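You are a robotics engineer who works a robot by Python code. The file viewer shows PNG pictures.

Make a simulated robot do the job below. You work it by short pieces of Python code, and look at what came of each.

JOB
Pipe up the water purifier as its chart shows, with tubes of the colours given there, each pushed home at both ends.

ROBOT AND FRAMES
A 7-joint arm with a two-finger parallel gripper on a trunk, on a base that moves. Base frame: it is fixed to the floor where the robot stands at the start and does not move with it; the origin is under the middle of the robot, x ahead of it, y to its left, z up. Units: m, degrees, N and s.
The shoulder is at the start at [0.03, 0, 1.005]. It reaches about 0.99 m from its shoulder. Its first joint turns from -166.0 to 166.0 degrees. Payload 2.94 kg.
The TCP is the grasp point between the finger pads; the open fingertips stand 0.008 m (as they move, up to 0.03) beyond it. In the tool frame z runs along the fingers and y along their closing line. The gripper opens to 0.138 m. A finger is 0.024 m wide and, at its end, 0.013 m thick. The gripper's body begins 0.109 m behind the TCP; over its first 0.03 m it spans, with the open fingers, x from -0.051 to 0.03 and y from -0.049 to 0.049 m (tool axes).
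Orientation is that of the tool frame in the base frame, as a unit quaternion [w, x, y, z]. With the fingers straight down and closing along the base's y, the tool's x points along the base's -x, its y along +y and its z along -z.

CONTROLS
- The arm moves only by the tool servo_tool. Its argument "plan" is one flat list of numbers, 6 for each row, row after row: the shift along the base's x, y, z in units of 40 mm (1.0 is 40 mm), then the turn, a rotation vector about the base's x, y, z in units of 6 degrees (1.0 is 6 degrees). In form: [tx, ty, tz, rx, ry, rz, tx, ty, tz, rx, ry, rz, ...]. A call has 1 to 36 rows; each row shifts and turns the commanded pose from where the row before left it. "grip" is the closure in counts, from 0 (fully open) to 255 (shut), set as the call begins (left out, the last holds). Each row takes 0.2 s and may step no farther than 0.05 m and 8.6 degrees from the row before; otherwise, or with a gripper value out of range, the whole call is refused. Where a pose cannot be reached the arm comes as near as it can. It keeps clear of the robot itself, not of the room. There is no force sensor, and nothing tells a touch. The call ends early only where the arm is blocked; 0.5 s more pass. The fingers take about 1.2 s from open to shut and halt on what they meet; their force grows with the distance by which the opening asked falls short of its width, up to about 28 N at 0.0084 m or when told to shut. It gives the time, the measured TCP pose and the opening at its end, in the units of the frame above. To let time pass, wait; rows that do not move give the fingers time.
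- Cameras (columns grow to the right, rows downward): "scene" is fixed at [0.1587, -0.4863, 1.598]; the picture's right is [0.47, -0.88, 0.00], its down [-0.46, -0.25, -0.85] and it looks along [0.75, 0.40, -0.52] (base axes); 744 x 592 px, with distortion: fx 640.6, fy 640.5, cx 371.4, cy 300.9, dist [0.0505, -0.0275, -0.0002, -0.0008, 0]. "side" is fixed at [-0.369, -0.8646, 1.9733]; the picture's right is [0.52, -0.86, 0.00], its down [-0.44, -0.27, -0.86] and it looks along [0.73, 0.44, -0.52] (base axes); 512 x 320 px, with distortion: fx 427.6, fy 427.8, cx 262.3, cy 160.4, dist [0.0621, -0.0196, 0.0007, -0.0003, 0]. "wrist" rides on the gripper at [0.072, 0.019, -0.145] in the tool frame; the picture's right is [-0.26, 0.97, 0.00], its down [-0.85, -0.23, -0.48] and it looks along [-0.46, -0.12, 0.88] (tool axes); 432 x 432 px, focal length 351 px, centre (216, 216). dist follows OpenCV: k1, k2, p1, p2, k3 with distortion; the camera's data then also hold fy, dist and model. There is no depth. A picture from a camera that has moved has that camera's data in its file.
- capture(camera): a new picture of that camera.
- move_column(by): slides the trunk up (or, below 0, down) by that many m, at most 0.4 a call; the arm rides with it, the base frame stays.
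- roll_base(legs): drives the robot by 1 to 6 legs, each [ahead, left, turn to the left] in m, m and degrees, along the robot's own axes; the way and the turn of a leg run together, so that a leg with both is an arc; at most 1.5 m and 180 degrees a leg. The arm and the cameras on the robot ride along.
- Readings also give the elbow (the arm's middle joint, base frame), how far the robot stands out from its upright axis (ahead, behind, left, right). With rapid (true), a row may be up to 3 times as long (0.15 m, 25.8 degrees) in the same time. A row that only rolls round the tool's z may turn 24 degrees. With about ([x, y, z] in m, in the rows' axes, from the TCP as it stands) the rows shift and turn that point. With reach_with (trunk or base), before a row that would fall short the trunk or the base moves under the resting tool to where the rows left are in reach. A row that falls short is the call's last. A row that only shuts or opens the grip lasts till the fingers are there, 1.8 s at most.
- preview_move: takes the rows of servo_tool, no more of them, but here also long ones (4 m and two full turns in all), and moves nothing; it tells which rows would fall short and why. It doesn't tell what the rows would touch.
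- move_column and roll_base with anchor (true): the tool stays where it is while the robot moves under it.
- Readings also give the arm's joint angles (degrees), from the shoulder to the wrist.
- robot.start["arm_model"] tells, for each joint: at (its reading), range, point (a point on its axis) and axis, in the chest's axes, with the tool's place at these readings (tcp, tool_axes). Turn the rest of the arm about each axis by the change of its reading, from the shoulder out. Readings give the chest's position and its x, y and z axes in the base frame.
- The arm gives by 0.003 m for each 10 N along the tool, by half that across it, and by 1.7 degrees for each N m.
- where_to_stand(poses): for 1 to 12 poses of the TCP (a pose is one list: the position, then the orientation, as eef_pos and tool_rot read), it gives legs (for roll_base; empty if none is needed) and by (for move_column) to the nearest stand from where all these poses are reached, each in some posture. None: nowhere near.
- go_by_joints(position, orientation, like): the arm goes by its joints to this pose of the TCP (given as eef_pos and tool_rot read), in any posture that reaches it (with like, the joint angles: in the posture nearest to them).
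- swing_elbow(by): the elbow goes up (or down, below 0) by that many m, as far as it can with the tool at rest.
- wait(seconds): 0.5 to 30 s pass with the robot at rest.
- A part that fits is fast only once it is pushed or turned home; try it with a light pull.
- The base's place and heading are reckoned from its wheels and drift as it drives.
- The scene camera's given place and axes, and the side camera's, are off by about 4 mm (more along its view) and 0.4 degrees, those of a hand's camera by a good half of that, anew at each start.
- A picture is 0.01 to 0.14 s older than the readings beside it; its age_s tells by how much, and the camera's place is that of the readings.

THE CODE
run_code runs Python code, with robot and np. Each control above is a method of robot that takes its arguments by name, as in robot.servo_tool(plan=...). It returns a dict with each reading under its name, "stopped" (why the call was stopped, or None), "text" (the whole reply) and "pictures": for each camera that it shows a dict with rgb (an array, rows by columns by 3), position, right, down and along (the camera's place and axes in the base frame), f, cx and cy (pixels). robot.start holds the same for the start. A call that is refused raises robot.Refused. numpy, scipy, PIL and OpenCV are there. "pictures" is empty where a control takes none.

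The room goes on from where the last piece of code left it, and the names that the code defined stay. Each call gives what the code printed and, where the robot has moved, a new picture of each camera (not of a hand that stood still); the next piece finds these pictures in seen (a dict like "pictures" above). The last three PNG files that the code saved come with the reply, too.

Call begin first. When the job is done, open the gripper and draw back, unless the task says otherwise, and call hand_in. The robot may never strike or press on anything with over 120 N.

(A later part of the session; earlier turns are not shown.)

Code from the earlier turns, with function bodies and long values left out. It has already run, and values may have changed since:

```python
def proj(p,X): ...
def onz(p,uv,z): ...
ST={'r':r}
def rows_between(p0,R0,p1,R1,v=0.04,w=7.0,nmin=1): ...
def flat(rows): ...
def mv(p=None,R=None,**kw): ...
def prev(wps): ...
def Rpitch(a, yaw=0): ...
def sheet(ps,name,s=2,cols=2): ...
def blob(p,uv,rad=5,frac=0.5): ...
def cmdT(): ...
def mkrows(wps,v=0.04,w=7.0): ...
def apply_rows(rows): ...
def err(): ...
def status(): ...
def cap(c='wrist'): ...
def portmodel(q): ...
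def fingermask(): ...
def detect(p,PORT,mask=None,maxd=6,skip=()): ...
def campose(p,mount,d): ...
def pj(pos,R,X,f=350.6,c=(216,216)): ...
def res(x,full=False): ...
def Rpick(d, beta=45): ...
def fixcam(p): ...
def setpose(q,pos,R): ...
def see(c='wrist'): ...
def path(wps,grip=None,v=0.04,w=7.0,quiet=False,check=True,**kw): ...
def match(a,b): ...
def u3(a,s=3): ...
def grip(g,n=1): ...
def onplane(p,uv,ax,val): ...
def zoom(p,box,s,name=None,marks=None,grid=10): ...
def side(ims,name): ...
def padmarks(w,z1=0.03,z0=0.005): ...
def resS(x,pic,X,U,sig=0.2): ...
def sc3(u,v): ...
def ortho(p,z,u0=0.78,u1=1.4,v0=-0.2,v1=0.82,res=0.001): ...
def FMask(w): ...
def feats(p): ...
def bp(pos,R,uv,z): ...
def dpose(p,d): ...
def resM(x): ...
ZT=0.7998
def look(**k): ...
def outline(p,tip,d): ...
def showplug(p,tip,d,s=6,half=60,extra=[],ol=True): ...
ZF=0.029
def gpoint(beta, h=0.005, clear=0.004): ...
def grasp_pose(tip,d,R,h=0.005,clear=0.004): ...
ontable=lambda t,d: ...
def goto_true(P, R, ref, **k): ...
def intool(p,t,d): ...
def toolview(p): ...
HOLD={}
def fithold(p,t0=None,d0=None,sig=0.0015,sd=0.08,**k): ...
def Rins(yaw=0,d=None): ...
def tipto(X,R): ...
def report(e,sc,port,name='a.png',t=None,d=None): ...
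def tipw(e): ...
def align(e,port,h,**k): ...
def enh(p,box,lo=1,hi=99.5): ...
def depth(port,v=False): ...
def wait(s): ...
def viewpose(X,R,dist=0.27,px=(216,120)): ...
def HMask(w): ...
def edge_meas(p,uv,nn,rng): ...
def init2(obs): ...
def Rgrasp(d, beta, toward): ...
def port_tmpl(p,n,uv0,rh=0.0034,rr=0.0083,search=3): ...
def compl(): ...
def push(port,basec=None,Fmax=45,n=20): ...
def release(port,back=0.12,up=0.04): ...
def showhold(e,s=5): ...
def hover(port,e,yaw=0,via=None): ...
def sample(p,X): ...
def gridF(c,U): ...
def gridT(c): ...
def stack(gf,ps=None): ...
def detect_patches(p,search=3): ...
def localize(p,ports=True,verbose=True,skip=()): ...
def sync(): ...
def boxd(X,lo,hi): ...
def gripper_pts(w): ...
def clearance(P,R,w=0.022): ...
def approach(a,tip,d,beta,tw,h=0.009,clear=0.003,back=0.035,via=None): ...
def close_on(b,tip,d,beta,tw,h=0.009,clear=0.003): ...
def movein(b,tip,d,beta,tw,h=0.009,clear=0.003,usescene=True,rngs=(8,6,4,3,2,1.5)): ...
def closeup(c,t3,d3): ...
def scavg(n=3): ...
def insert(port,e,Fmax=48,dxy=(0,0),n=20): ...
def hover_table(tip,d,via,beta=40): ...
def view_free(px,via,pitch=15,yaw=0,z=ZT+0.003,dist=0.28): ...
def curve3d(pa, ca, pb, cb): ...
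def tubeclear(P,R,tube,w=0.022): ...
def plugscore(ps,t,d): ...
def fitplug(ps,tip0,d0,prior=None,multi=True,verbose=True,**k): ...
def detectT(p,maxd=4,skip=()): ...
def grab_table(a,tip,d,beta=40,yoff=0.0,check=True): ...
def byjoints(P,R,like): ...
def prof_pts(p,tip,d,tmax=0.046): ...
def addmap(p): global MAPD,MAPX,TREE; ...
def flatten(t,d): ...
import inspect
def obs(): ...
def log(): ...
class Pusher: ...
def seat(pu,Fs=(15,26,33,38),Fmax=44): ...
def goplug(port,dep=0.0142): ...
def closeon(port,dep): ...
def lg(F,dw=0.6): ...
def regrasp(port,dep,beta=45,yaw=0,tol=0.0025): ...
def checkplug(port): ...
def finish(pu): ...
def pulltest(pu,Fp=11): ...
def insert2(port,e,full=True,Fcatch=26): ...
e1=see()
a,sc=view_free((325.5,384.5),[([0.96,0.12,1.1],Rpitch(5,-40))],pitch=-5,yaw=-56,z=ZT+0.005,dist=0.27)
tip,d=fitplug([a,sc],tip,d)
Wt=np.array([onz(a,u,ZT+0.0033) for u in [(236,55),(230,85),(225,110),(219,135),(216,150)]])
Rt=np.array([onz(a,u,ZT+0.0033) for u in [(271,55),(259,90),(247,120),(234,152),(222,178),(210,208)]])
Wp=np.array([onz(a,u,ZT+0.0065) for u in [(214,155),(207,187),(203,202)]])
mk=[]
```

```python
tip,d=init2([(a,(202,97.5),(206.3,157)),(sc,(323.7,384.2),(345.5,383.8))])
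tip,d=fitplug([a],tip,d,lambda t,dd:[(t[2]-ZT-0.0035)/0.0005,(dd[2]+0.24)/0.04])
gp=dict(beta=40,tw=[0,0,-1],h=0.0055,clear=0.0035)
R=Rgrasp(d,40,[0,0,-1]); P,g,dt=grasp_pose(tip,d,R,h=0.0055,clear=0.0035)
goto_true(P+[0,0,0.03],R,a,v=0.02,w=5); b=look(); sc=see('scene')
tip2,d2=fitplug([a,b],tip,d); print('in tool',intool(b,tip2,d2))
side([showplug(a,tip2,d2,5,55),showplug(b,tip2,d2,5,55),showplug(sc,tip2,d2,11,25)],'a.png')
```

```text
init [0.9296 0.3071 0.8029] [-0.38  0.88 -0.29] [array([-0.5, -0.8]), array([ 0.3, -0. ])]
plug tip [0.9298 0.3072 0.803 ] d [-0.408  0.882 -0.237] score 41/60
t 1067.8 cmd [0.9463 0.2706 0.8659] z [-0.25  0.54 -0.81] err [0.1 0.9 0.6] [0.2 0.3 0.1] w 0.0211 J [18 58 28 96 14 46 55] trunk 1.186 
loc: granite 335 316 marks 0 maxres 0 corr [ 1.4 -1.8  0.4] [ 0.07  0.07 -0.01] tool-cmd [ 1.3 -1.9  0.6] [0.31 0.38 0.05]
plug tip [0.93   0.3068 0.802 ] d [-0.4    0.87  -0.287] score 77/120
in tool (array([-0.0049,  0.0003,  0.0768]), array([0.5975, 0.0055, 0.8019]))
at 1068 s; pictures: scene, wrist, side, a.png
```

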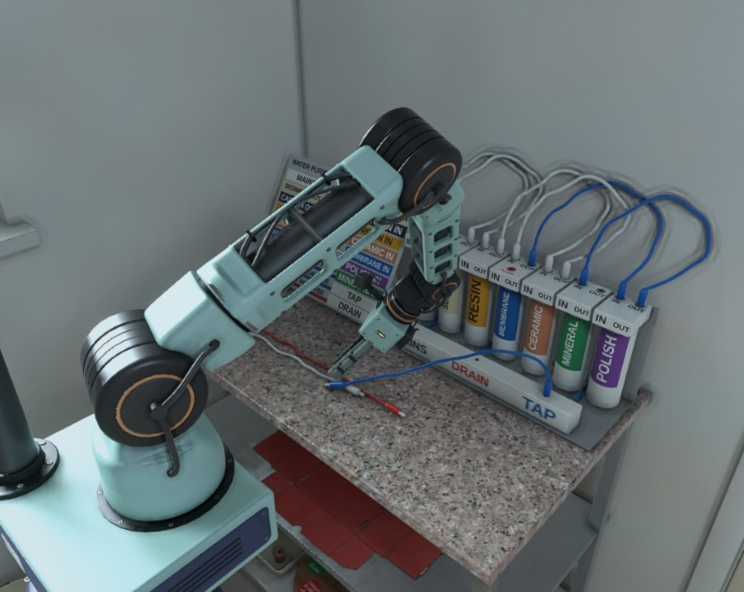

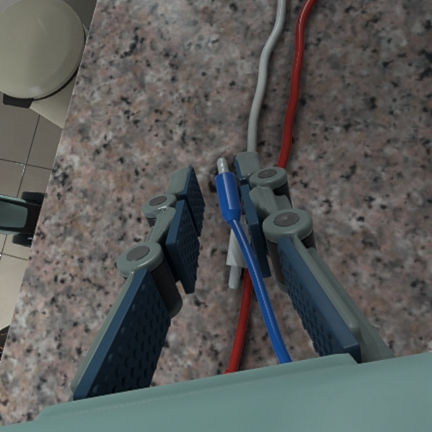

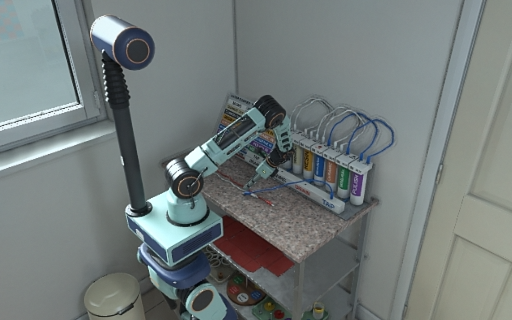

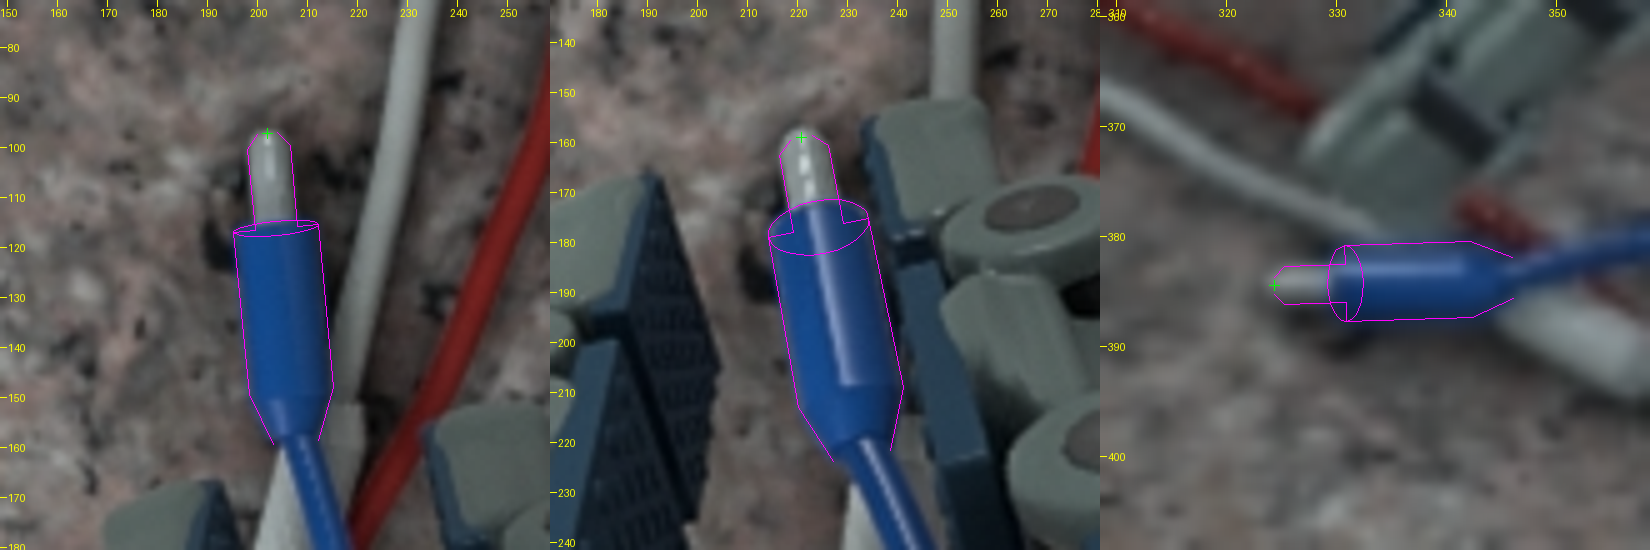

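```python
gp=dict(beta=40,tw=[0,0,-1],h=0.0048,clear=0.0035)
R=Rgrasp(d2,40,[0,0,-1]); P,g,dt=grasp_pose(tip2,d2,R,h=0.0048,clear=0.0035); P=P-R@[0,-0.0006,0]
goto_true(P+[0,0,0.012],R,b,v=0.01,w=3,quiet=True); b2=look()
goto_true(P,R,b2,v=0.005,w=3); c=look(); sc=see('scene')
t3,d3=fitplug([a,b,c],tip2,d2); print(intool(c,t3,d3),g,dt,'corner',(c['TP']+c['TR']@[-0.012,0,ZF])[2]-ZT)
side([showplug(c,t3,d3,6),showplug(sc,t3,d3,12,25)],'a.png')
```

```text
loc: granite 294 280 marks 0 maxres 0 corr [ 1.5 -0.7  1.4] [-0.    0.07  0.02] tool-cmd [ 2.3 -2.2  0.5] [ 0.31  0.19 -0.2 ]
t 1069.6 cmd [0.9446 0.2738 0.8372] z [-0.23  0.49 -0.84] err [ 1.6  0.3 -0. ] [0.2 0.1 0.2] w 0.0211 J [15 59 26 97 13 41 56] trunk 1.186 
loc: granite 239 234 marks 0 maxres 0 corr [ 0.7 -0.9  0.2] [ 0.08  0.04 -0.07] tool-cmd [ 2.2 -1.6  0.6] [0.34 0.05 0.1 ]
plug tip [0.93   0.3069 0.8022] d [-0.399  0.873 -0.281] score 119/180
(array([ 0.0127, -0.0007,  0.051 ]), array([0.6484, 0.0065, 0.7613])) [0.013  0.     0.0513] [0.6428 0.     0.766 ] corner 0.007201523777740859
at 1070 s; pictures: scene, wrist, side, a.png
```

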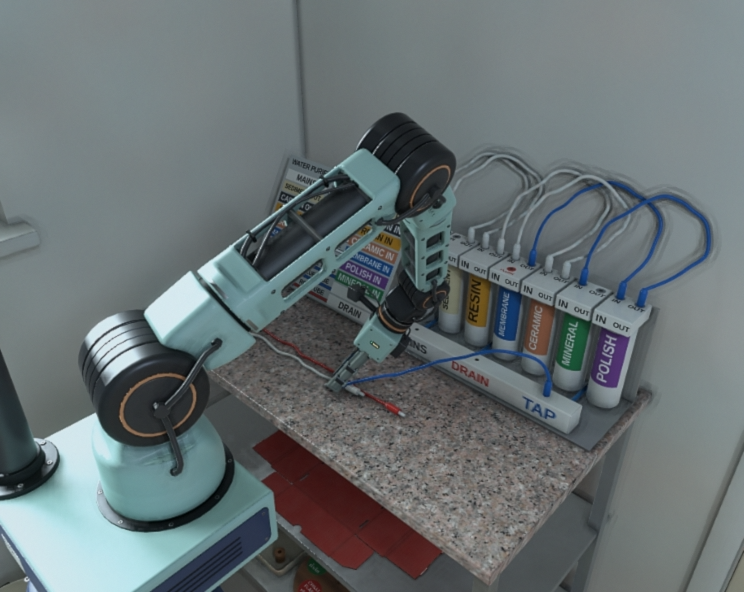

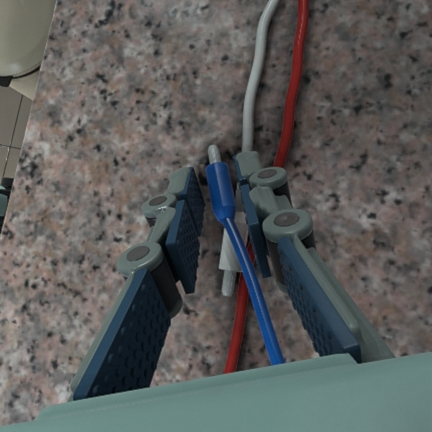

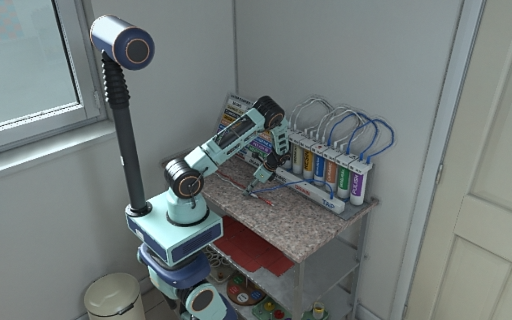

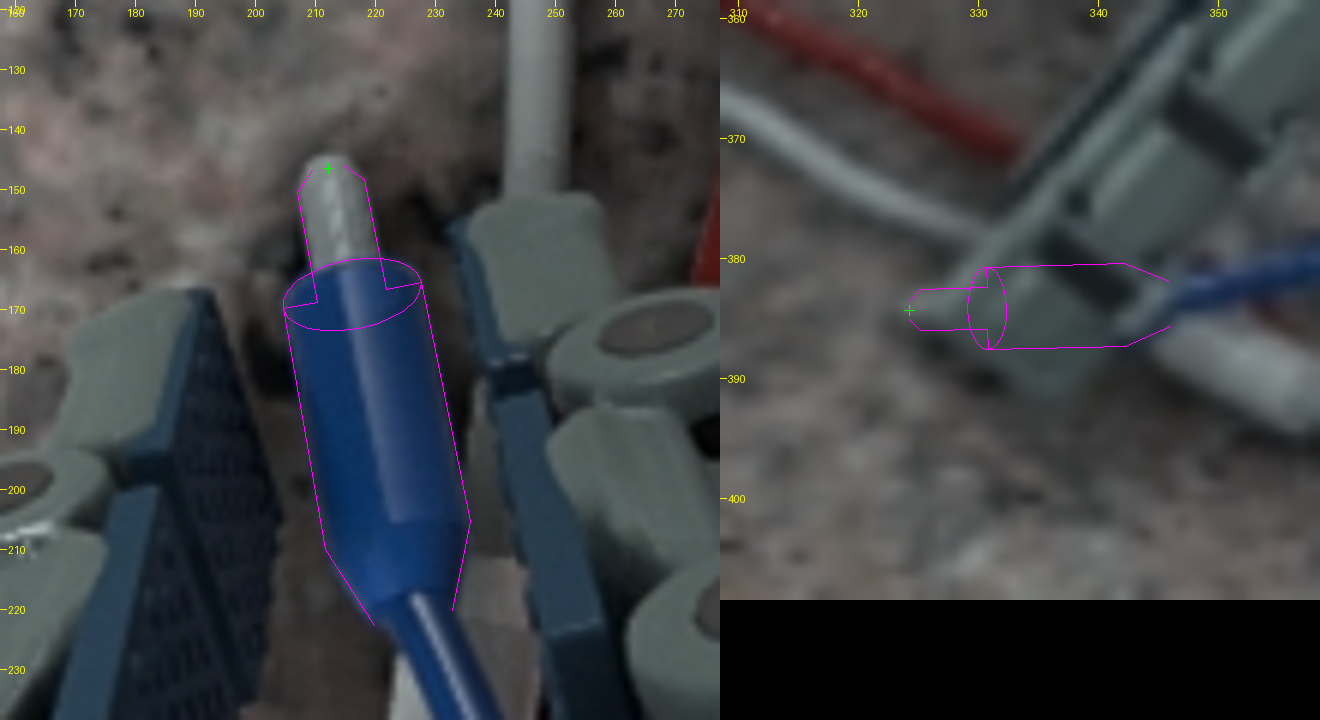

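```python
tt,dd=intool(c,t3,d3); w=grip(255); c2=look(verbose=False); assert 0.0118<w<0.015
HOLD['t']=np.array([tt[0],-0.0007,tt[2]]); dd[1]=0; HOLD['d']=dd/np.linalg.norm(dd)
sync(); p_,R_=cmdT(); R=Rins(0)
path([(p_+[0,0,0.025],None,0.008)]); e1=see()
path([(tipto([0.94,0.28,0.92],R_),None,0.015),(tipto([1.05,0.13,1.03],R),R,0.015)],w=4); e=look(); sc=see('scene')
side([showhold(c2),showhold(e1),showhold(e)],'a.png')
```

```text
grip 255 w 0.0124 
t 1072.0 cmd [0.9461 0.274  0.8623] z [-0.23  0.5  -0.84] err [-2.1 -1.4 -1. ] [-0.1 -0.1 -0.1] w 0.0124 J [15 56 26 98 14 42 56] trunk 1.186 
t 1078.8 cmd [1.0266 0.1307 1.077 ] z [ 0.65  0.   -0.76] err [-2.  -1.2  0.7] [ 0.   0.2 -0.3] w 0.0124 J [-27  12 -24 130 -55  -1  62] trunk 1.185 
loc: granite 45 45 marks 3 maxres 0.0 corr [ 0.3 -0.5 -0.2] [-0.06  0.01  0.02] tool-cmd [-1.4 -1.4  0.9] [-0.09  0.15 -0.26]
at 1079 s; pictures: scene, wrist, side, a.png
```

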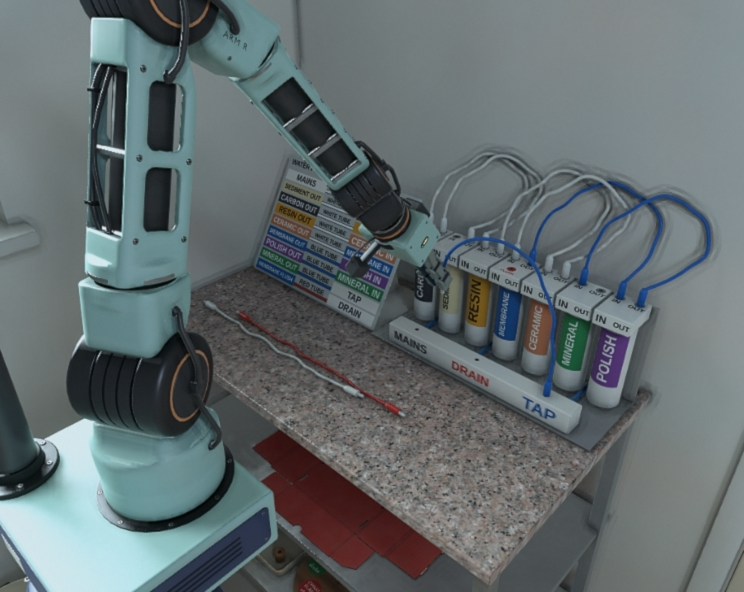

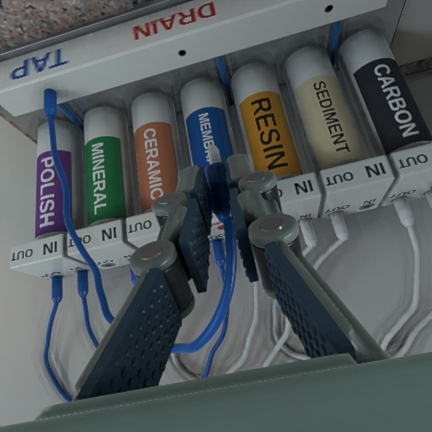

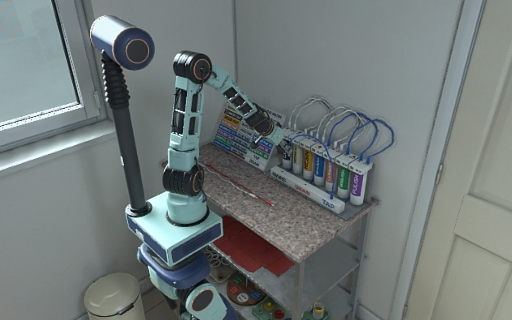

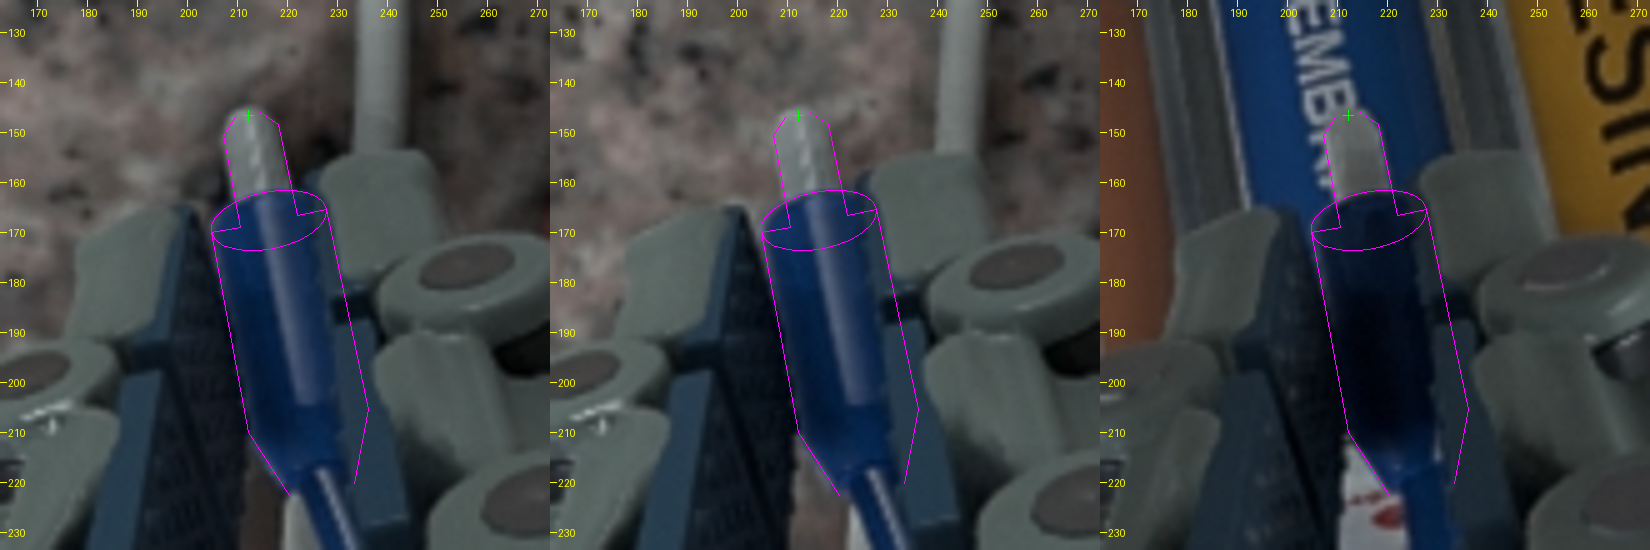

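```python
path([(tipto([1.11,0.03,1.04],R),R,0.012),(tipto([1.16,-0.035,1.04],R),R,0.012)]); e=look(); sc1=see('scene')
e,sc=hover('Mi_out',e,via=[-0.06,0.0,0.02])
side([zoom(sc1,(440,130,740,460),2,grid=20),zoom(sc,(440,130,740,460),2,grid=20)],'b.png')
```

```text
t 1082.7 cmd [ 1.1366 -0.0343  1.087 ] z [ 0.65  0.   -0.76] err [-0.1 -0.9  0.6] [ 0.   0.2 -0.3] w 0.0124 J [ 53  34  48 104 -52  16  27] trunk 1.185 
loc: granite 0 0 marks 10 maxres 0.2 corr [ 0.6 -0.   0.2] [-0.03  0.08 -0.04] tool-cmd [-0.6 -1.4  0.9] [-0.05  0.17 -0.24]
t 1085.2 cmd [ 1.2469 -0.0493  1.0731] z [ 0.65  0.   -0.76] err [-2.2 -0.7 -0.1] [ 0.   0.2 -0.3] w 0.0124 J [ 42  51  46  78 -51  27  18] trunk 1.185 
loc: granite 0 0 marks 9 maxres 0.2 corr [ 0.2 -0.4  1. ] [-0.01  0.05  0.01] tool-cmd [-1.6 -1.1  0.8] [-0.1   0.18 -0.27]
tip-port mm [-1.2  0.1 11.8] d [-0.003 -0.002 -1.   ]
at 1085 s; pictures: scene, wrist, side, a.png, b.png
```

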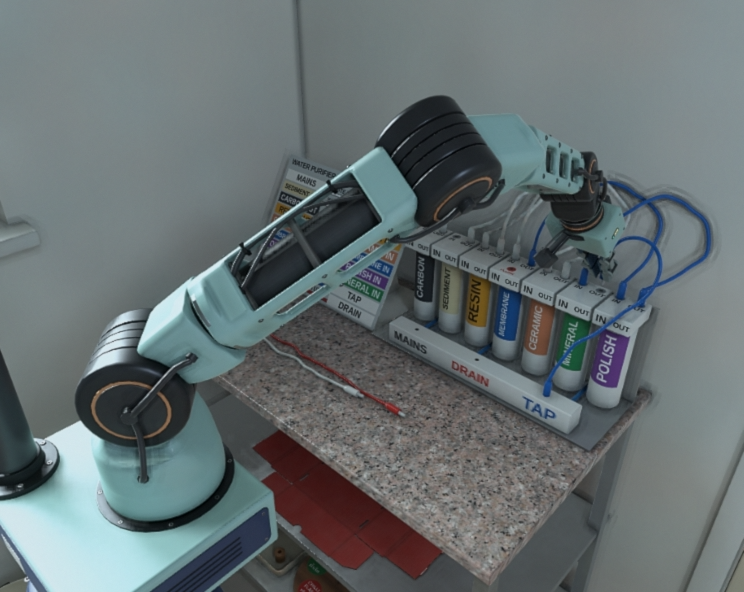

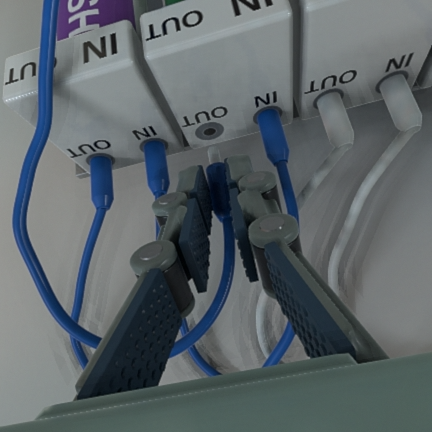

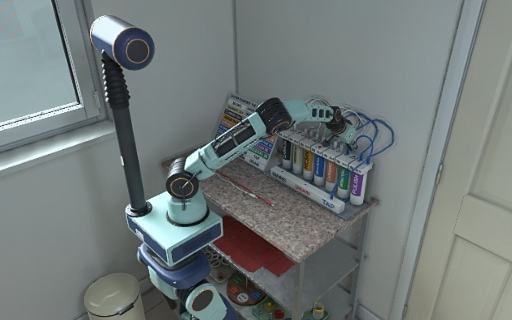

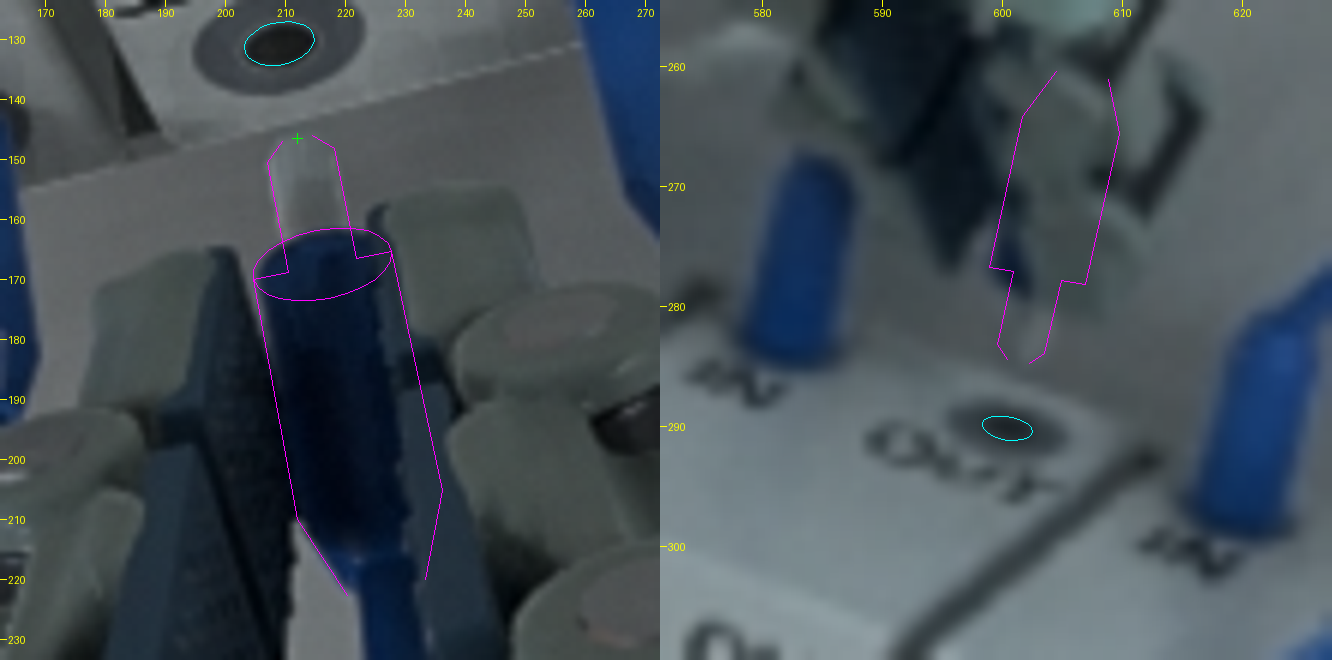

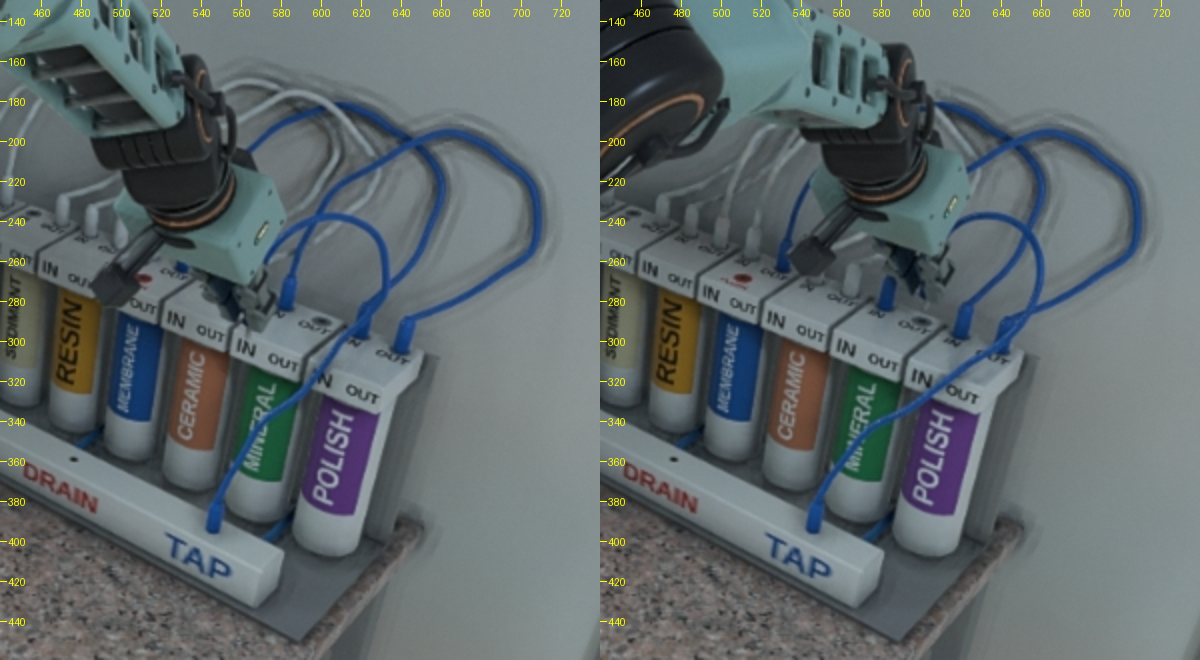

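```python
pu,ok=insert2('Mi_out',e); print(ok)
```

```text
hover [-0.  -0.3  2.9] marks {'tO4': 0.1, 'tI5': 0.1, 'tO5': 0.0, 'fO5': 0.1, 'tI6': 0.2, 'tO6': 0.1, 'fI6': 0.1}
 -0.59(1.7,0.1) F3 t-0.006; 1.30(1.5,0.2) F4 t-0.006; 3.29(0.8,0.1) F6 t-0.009; 4.78(0.9,0.1) F12 t-0.005; 7.06(0.8,0.1) F11 t-0.006; 8.33(0.8,0.1) F17 t-0.004; 8.78(0.8,0.1) F24 t-0.002; 9.32(1.1,0.1) F28 t0.000; 9.97(1.9,0.1) F31 t0.003; 10.33(2.3,0.1) F37 t0.006; 10.36(2.3,0.1) F38 t0.006; 10.44(2.4,0.1) F42 t0.007; 10.89(3.3,0.0) F44 t0.009;
 10.84(2.6,-0.0) F0 t-0.002;stall
False
at 1102 s; pictures: scene, wrist, side
```

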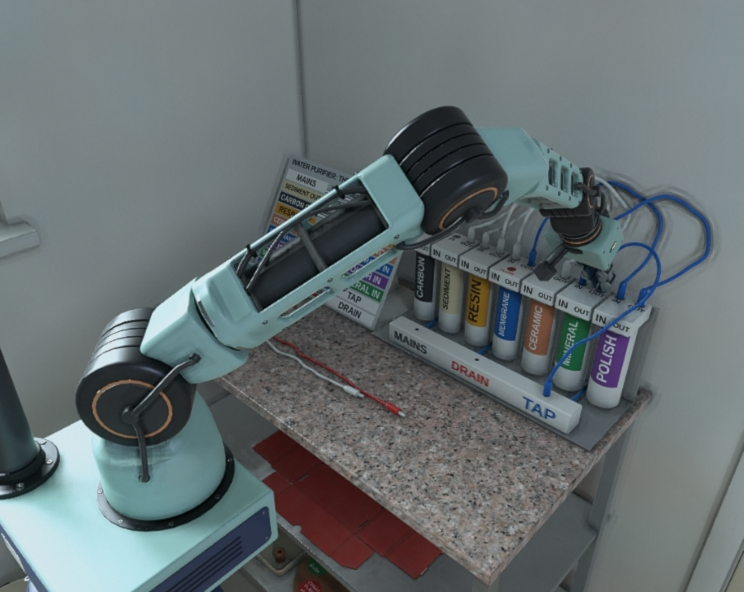

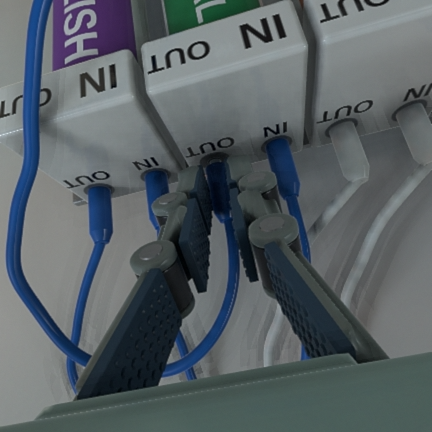

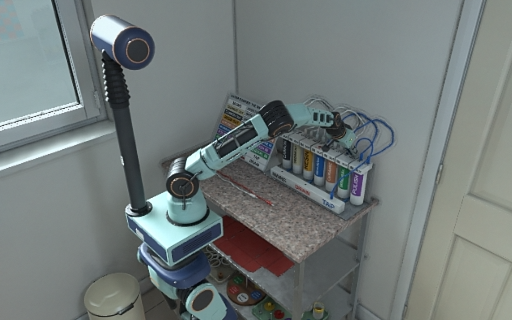

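```python
grip(216); p_,R_=cmdT(); mv(p_+[-0.012,0,0.004],None,v=0.006)
ST['r']=robot.swing_elbow(by=0.15); sync(); status()
regrasp('Mi_out',0.009)
```

```text
grip 216 w 0.0215 
t 1103.6 cmd [ 1.236  -0.0491  1.0544] z [ 0.65  0.   -0.76] err [-1.4 -1.7  1.4] [ 0.2  0.1 -0.2] w 0.0215 J [ 43  51  46  81 -53  24  21] trunk 1.187 
t 1105.4 cmd [ 1.235  -0.0505  1.0559] z [ 0.65  0.   -0.76] err [0. 0. 0.] [0. 0. 0.] w 0.0215 J [ 18  43   5  81  23  19 -35] trunk 1.187 
grip 216 w 0.0215 
loc: granite 0 0 marks 7 maxres 0.1 corr [-0.8  0.9  0.8] [-0.04  0.26 -0.04] tool-cmd [ 0.5 -0.3  0.1] [-0.02  0.11  0.09]
standing plug [ 0.   0.1 -9.8]
grip 255 w 0.0127
at 1108 s; pictures: scene, wrist, side, b.png
```

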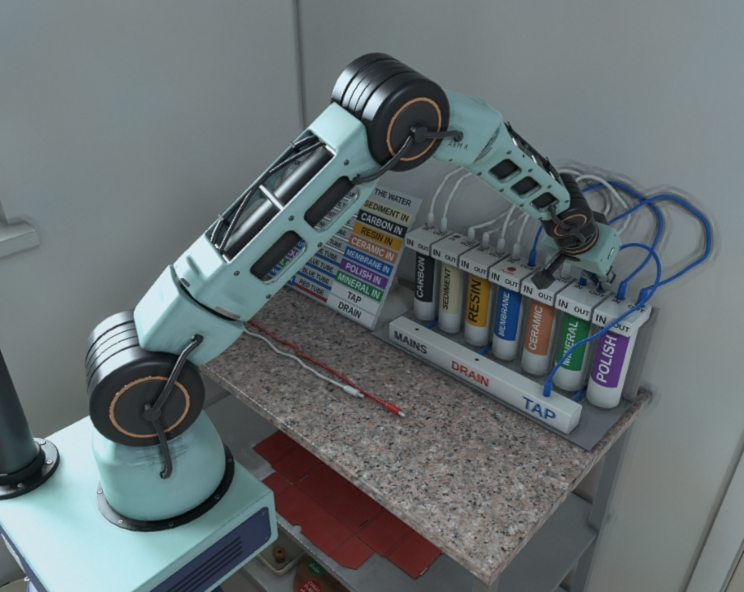

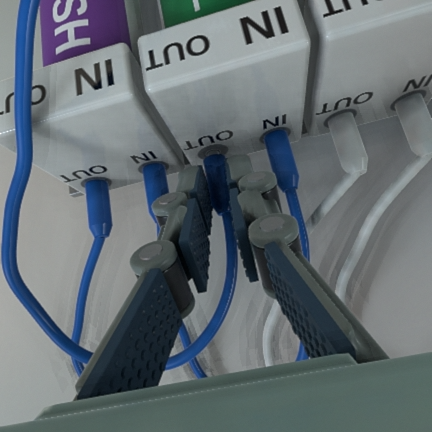

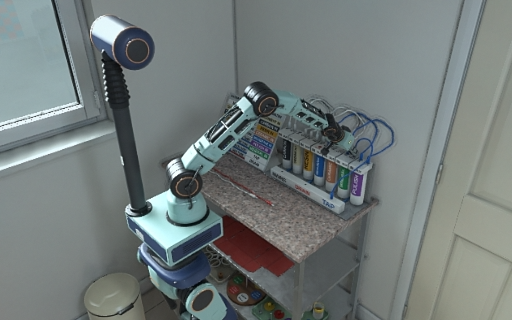

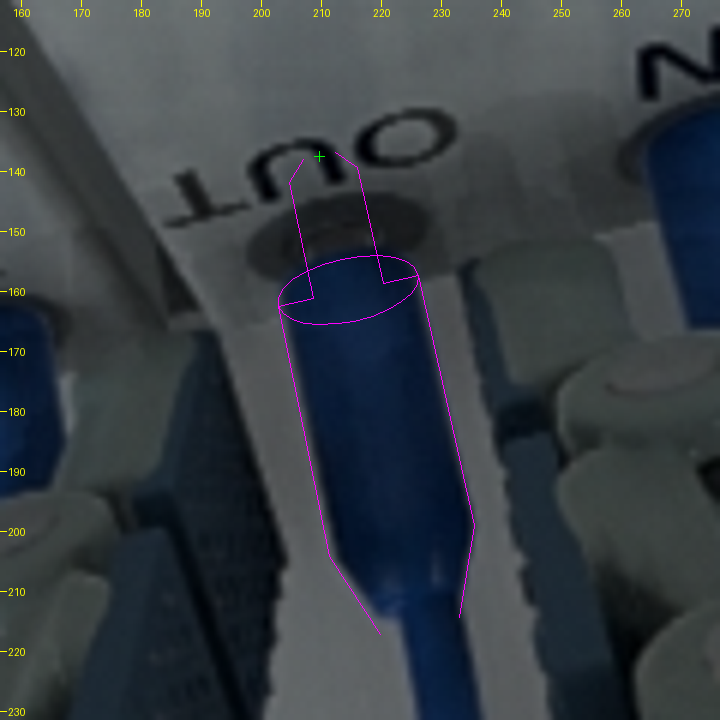

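```python
def _to(s,F,dwell=0.6):
    lat=0.65*0.15e-3*(-s.z[2]*F)*s.z[:2]
    mv(np.r_[s.xy0+lat,s.r[2]-s.base-F*s.c],None,v=0.002,quiet=True); wait(dwell)
    s.e,s.r=s.obs(); s.F=(s.r[2]-cmdT()[0][2]-s.base)/s.c
    print(' %.2f(%.1f,%.1f) F%.0f t%.3f;'%(-s.r[2]*1000,s.r[0]*1000,s.r[1]*1000,s.F,(s.e['TR']@HOLD['d'])[0]),end='')
    return -s.r[2]
Pusher.to=_to
def through(pu):
    for F in (14,24,30,34,38,38,42,46,46):
        dep=pu.to(F)
        if dep>0.0133: break
    print()
    if dep<0.0133: pu.to(0); print('stall'); return False
    ok,im=finish(pu); side([im],'a.png'); return ok
closeon('Mi_out',0.0097); pu=Pusher('Mi_out'); print(through(pu))
```

```text
grip 255 w 0.0127 
 9.69(0.0,-0.0) F14 t0.005; 9.71(0.0,-0.0) F24 t0.007; 9.73(0.1,-0.0) F30 t0.008; 9.76(0.1,-0.0) F34 t0.010; 12.50(0.0,0.0) F27 t0.007; 13.76(0.0,0.0) F33 t0.008;
 13.77(0.0,0.0) F15 t0.006; 13.77(0.0,0.0) F27 t0.007; 13.77(0.1,0.0) F34 t0.010; 13.79(0.1,0.0) F40 t0.012; 13.80(0.1,0.0) F45 t0.012;
 13.77(0.0,0.0) F10 t0.005; 13.76(0.0,0.0) F0 t0.001; 13.67(-0.0,0.0) F-4 t-0.004; 13.64(-0.1,0.1) F-8 t-0.005; 13.62(-0.1,0.1) F-11 t-0.006; 13.61(-0.1,0.1) F0 t-0.006;
  pull: holds 13.80 -> 13.61
 13.63(0.0,0.0) F20 t0.002; 13.75(0.1,0.0) F38 t0.007; 13.74(0.0,0.0) F15 t0.003; 13.71(-0.0,0.0) F0 t-0.003;
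  final 13.71 (stop 13.80)
True
at 1133 s; pictures: scene, wrist, side, a.png
```

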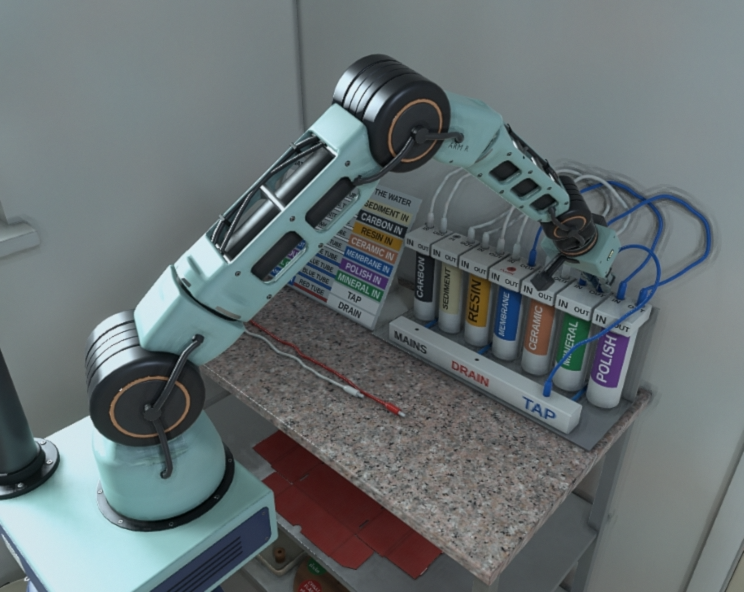

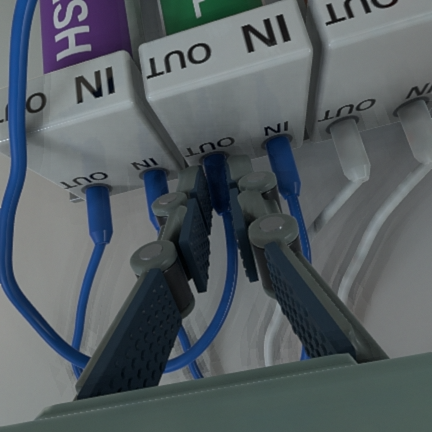

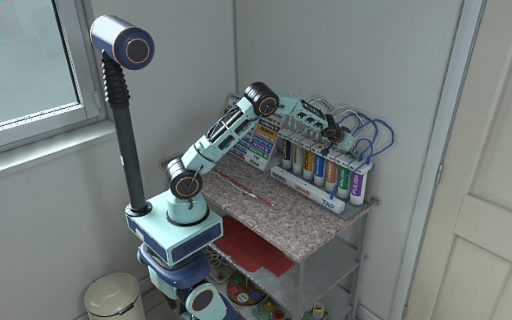

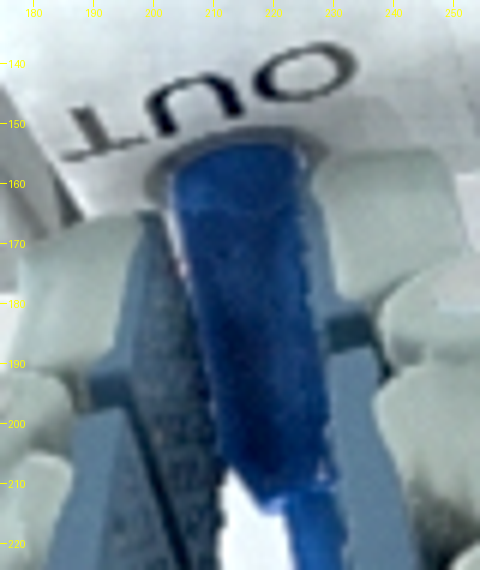

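```python
release('Mi_out'); sync()
mv([1.02,0.0,1.1],Rpitch(25,0),v=0.025)
byjoints([1.0,0.05,1.08],Rpitch(15,0),[5,15,0,110,0,45,0])
sc=see('scene'); ft=onz(sc,(403.5,415),ZT+0.0065); fb=onz(sc,(385,403),ZT+0.0065); print(ft,fb)
R=Rpick([0,-1,0],40)
a,tip,d=hover_table(ft[:2],[0,-1],[([0.98,0.12,0.97],Rpitch(0,80)),([0.97,0.18,0.92],R)])
```

```text
grip 216 w 0.0217 
t 1136.7 cmd [ 1.1281 -0.0519  1.0892] z [ 0.71  0.   -0.7 ] err [ 0.5 -0.3  0.4] [-0.1 -0.   0. ] w 0.0214 J [ 44  28  30 109  24   4 -45] trunk 1.187 
t 1138.2 cmd [ 1.02 -0.    1.1 ] z [ 0.42  0.   -0.91] err [-0.8 -1.2 -0.1] [-0.4 -0.2  0. ] w 0.0218 J [ 18  13   5 114   9  28 -21] trunk 1.187 
t 1139.1 cmd [1.0002 0.0499 1.0808] z [ 0.26 -0.   -0.97] err [0. 0. 0.] [0. 0. 0.] w 0.0212 J [  9  16   3 111   1  38  -7] trunk 1.187 
[0.9657 0.1352 0.8063] [0.967  0.1816 0.8063]
{'finger': ('table', 1.5), 'knuckle': ('table', 18.0), 'body': ('table', 60.3), 'cam': ('table', 155.9)}
t 1144.0 cmd [0.9657 0.1834 0.8691] z [ 0.   -0.77 -0.64] err [ 0.7  0.3 -0.7] [-0.4  0.2 -0.2] w 0.022 J [-33  63  -1  85 -42  71 -29] trunk 1.187 
loc: granite 1564 1556 marks 0 maxres 0 corr [-0.  -0.2  0.6] [-0.07 -0.06  0.03] tool-cmd [-0.4 -0.5  1.3] [-0.03 -0.03  0.01]
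plug tip [0.9656 0.1326 0.8063] d [-0.013 -1.    -0.002] score 29/60
at 1144 s; pictures: scene, wrist, side, a.png
```

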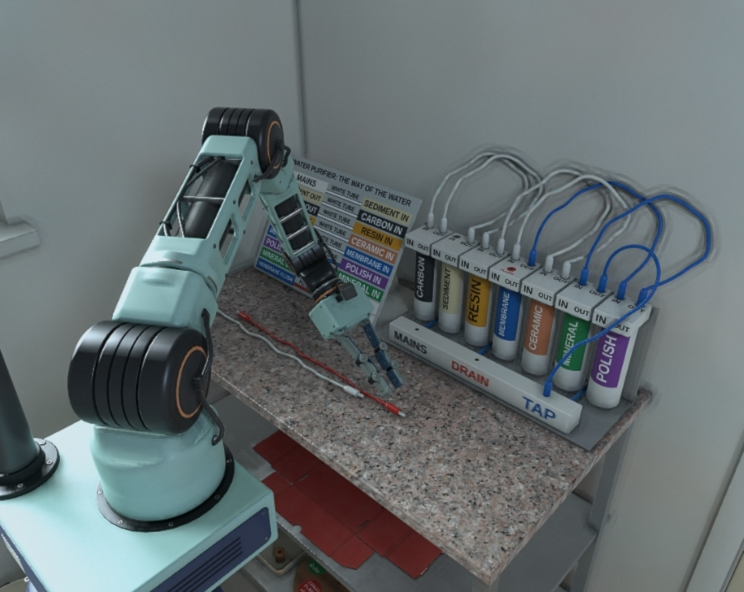

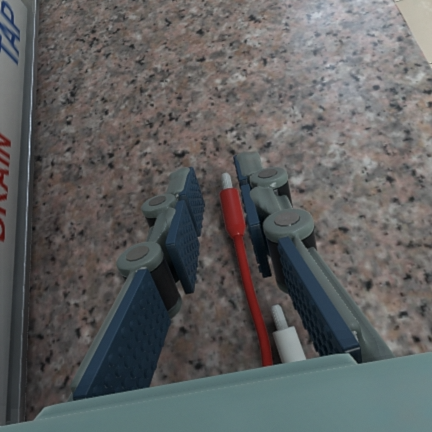

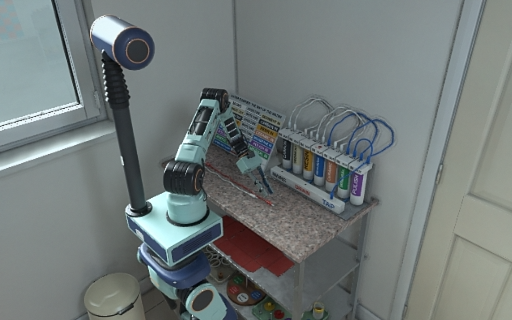

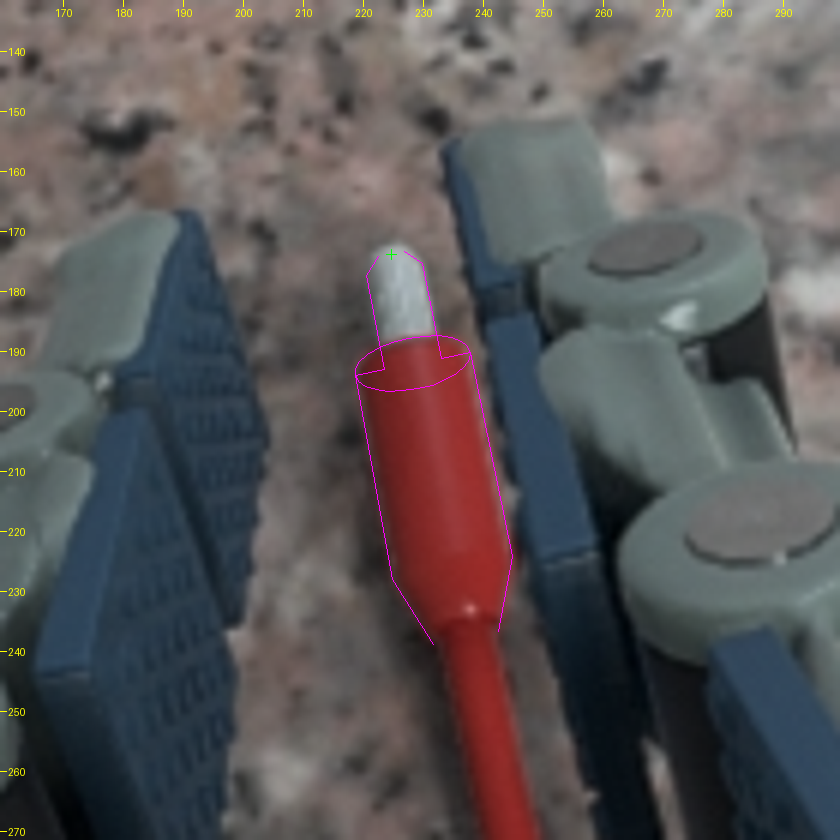

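```python
c,c2,t3,d3=grab_table(a,tip,d)
sync(); p_,R_=cmdT(); R=Rins(0)
path([(p_+[0.004,0,0.02],None,0.01),(tipto([1.02,0.10,0.87],R_),None,0.015)],v=0.015); e1=see()
path([(tipto([1.07,0.10,0.89],R),R,0.015)],w=5)
e=look()
side([showhold(c2),showhold(e1),showhold(e)],'c.png')
```

```text
plug tip [0.9657 0.1327 0.8066] d [-0.012 -1.     0.007] score 31/60
loc: granite 1130 1123 marks 0 maxres 0 corr [-0.3 -0.3  0. ] [-0.12 -0.04  0.02] tool-cmd [ 0.3 -0.3  0.5] [0.3  0.06 0.01]
plug tip [0.9657 0.1326 0.8065] d [-0.006 -1.     0.005] score 35/60
(array([ 0.0138, -0.0007,  0.0504]), array([ 0.6518, -0.0058,  0.7584])) corner mm 0.9
grip 255 w 0.0136 
plug tip [0.9658 0.1326 0.8065] d [ 0.012 -1.     0.005] score 30/60
[ 0.0136 -0.0009  0.0503] [ 0.6518 -0.0238  0.758 ]
t 1148.7 cmd [1.0198 0.1471 0.8924] z [-0.01 -0.76 -0.65] err [-1.6  0.4  0.7] [-0.1 -0.1  0.2] w 0.0136 J [-28  63  -2  79 -43  72 -37] trunk 1.187 
t 1154.0 cmd [1.0475 0.0998 0.937 ] z [ 0.65  0.02 -0.76] err [-1.6  0.8  0.3] [-0.1  0.  -0.3] w 0.0136 J [ -8  34  -9 129 -12 -24  15] trunk 1.187 
loc: granite 240 236 marks 2 maxres 0.6 corr [ 0.9 -1.   0.1] [-0.04  0.03 -0.09] tool-cmd [-1.4 -0.2  0.3] [-0.06  0.01 -0.3 ]
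at 1154 s; pictures: scene, wrist, side, a.png, c.png
```

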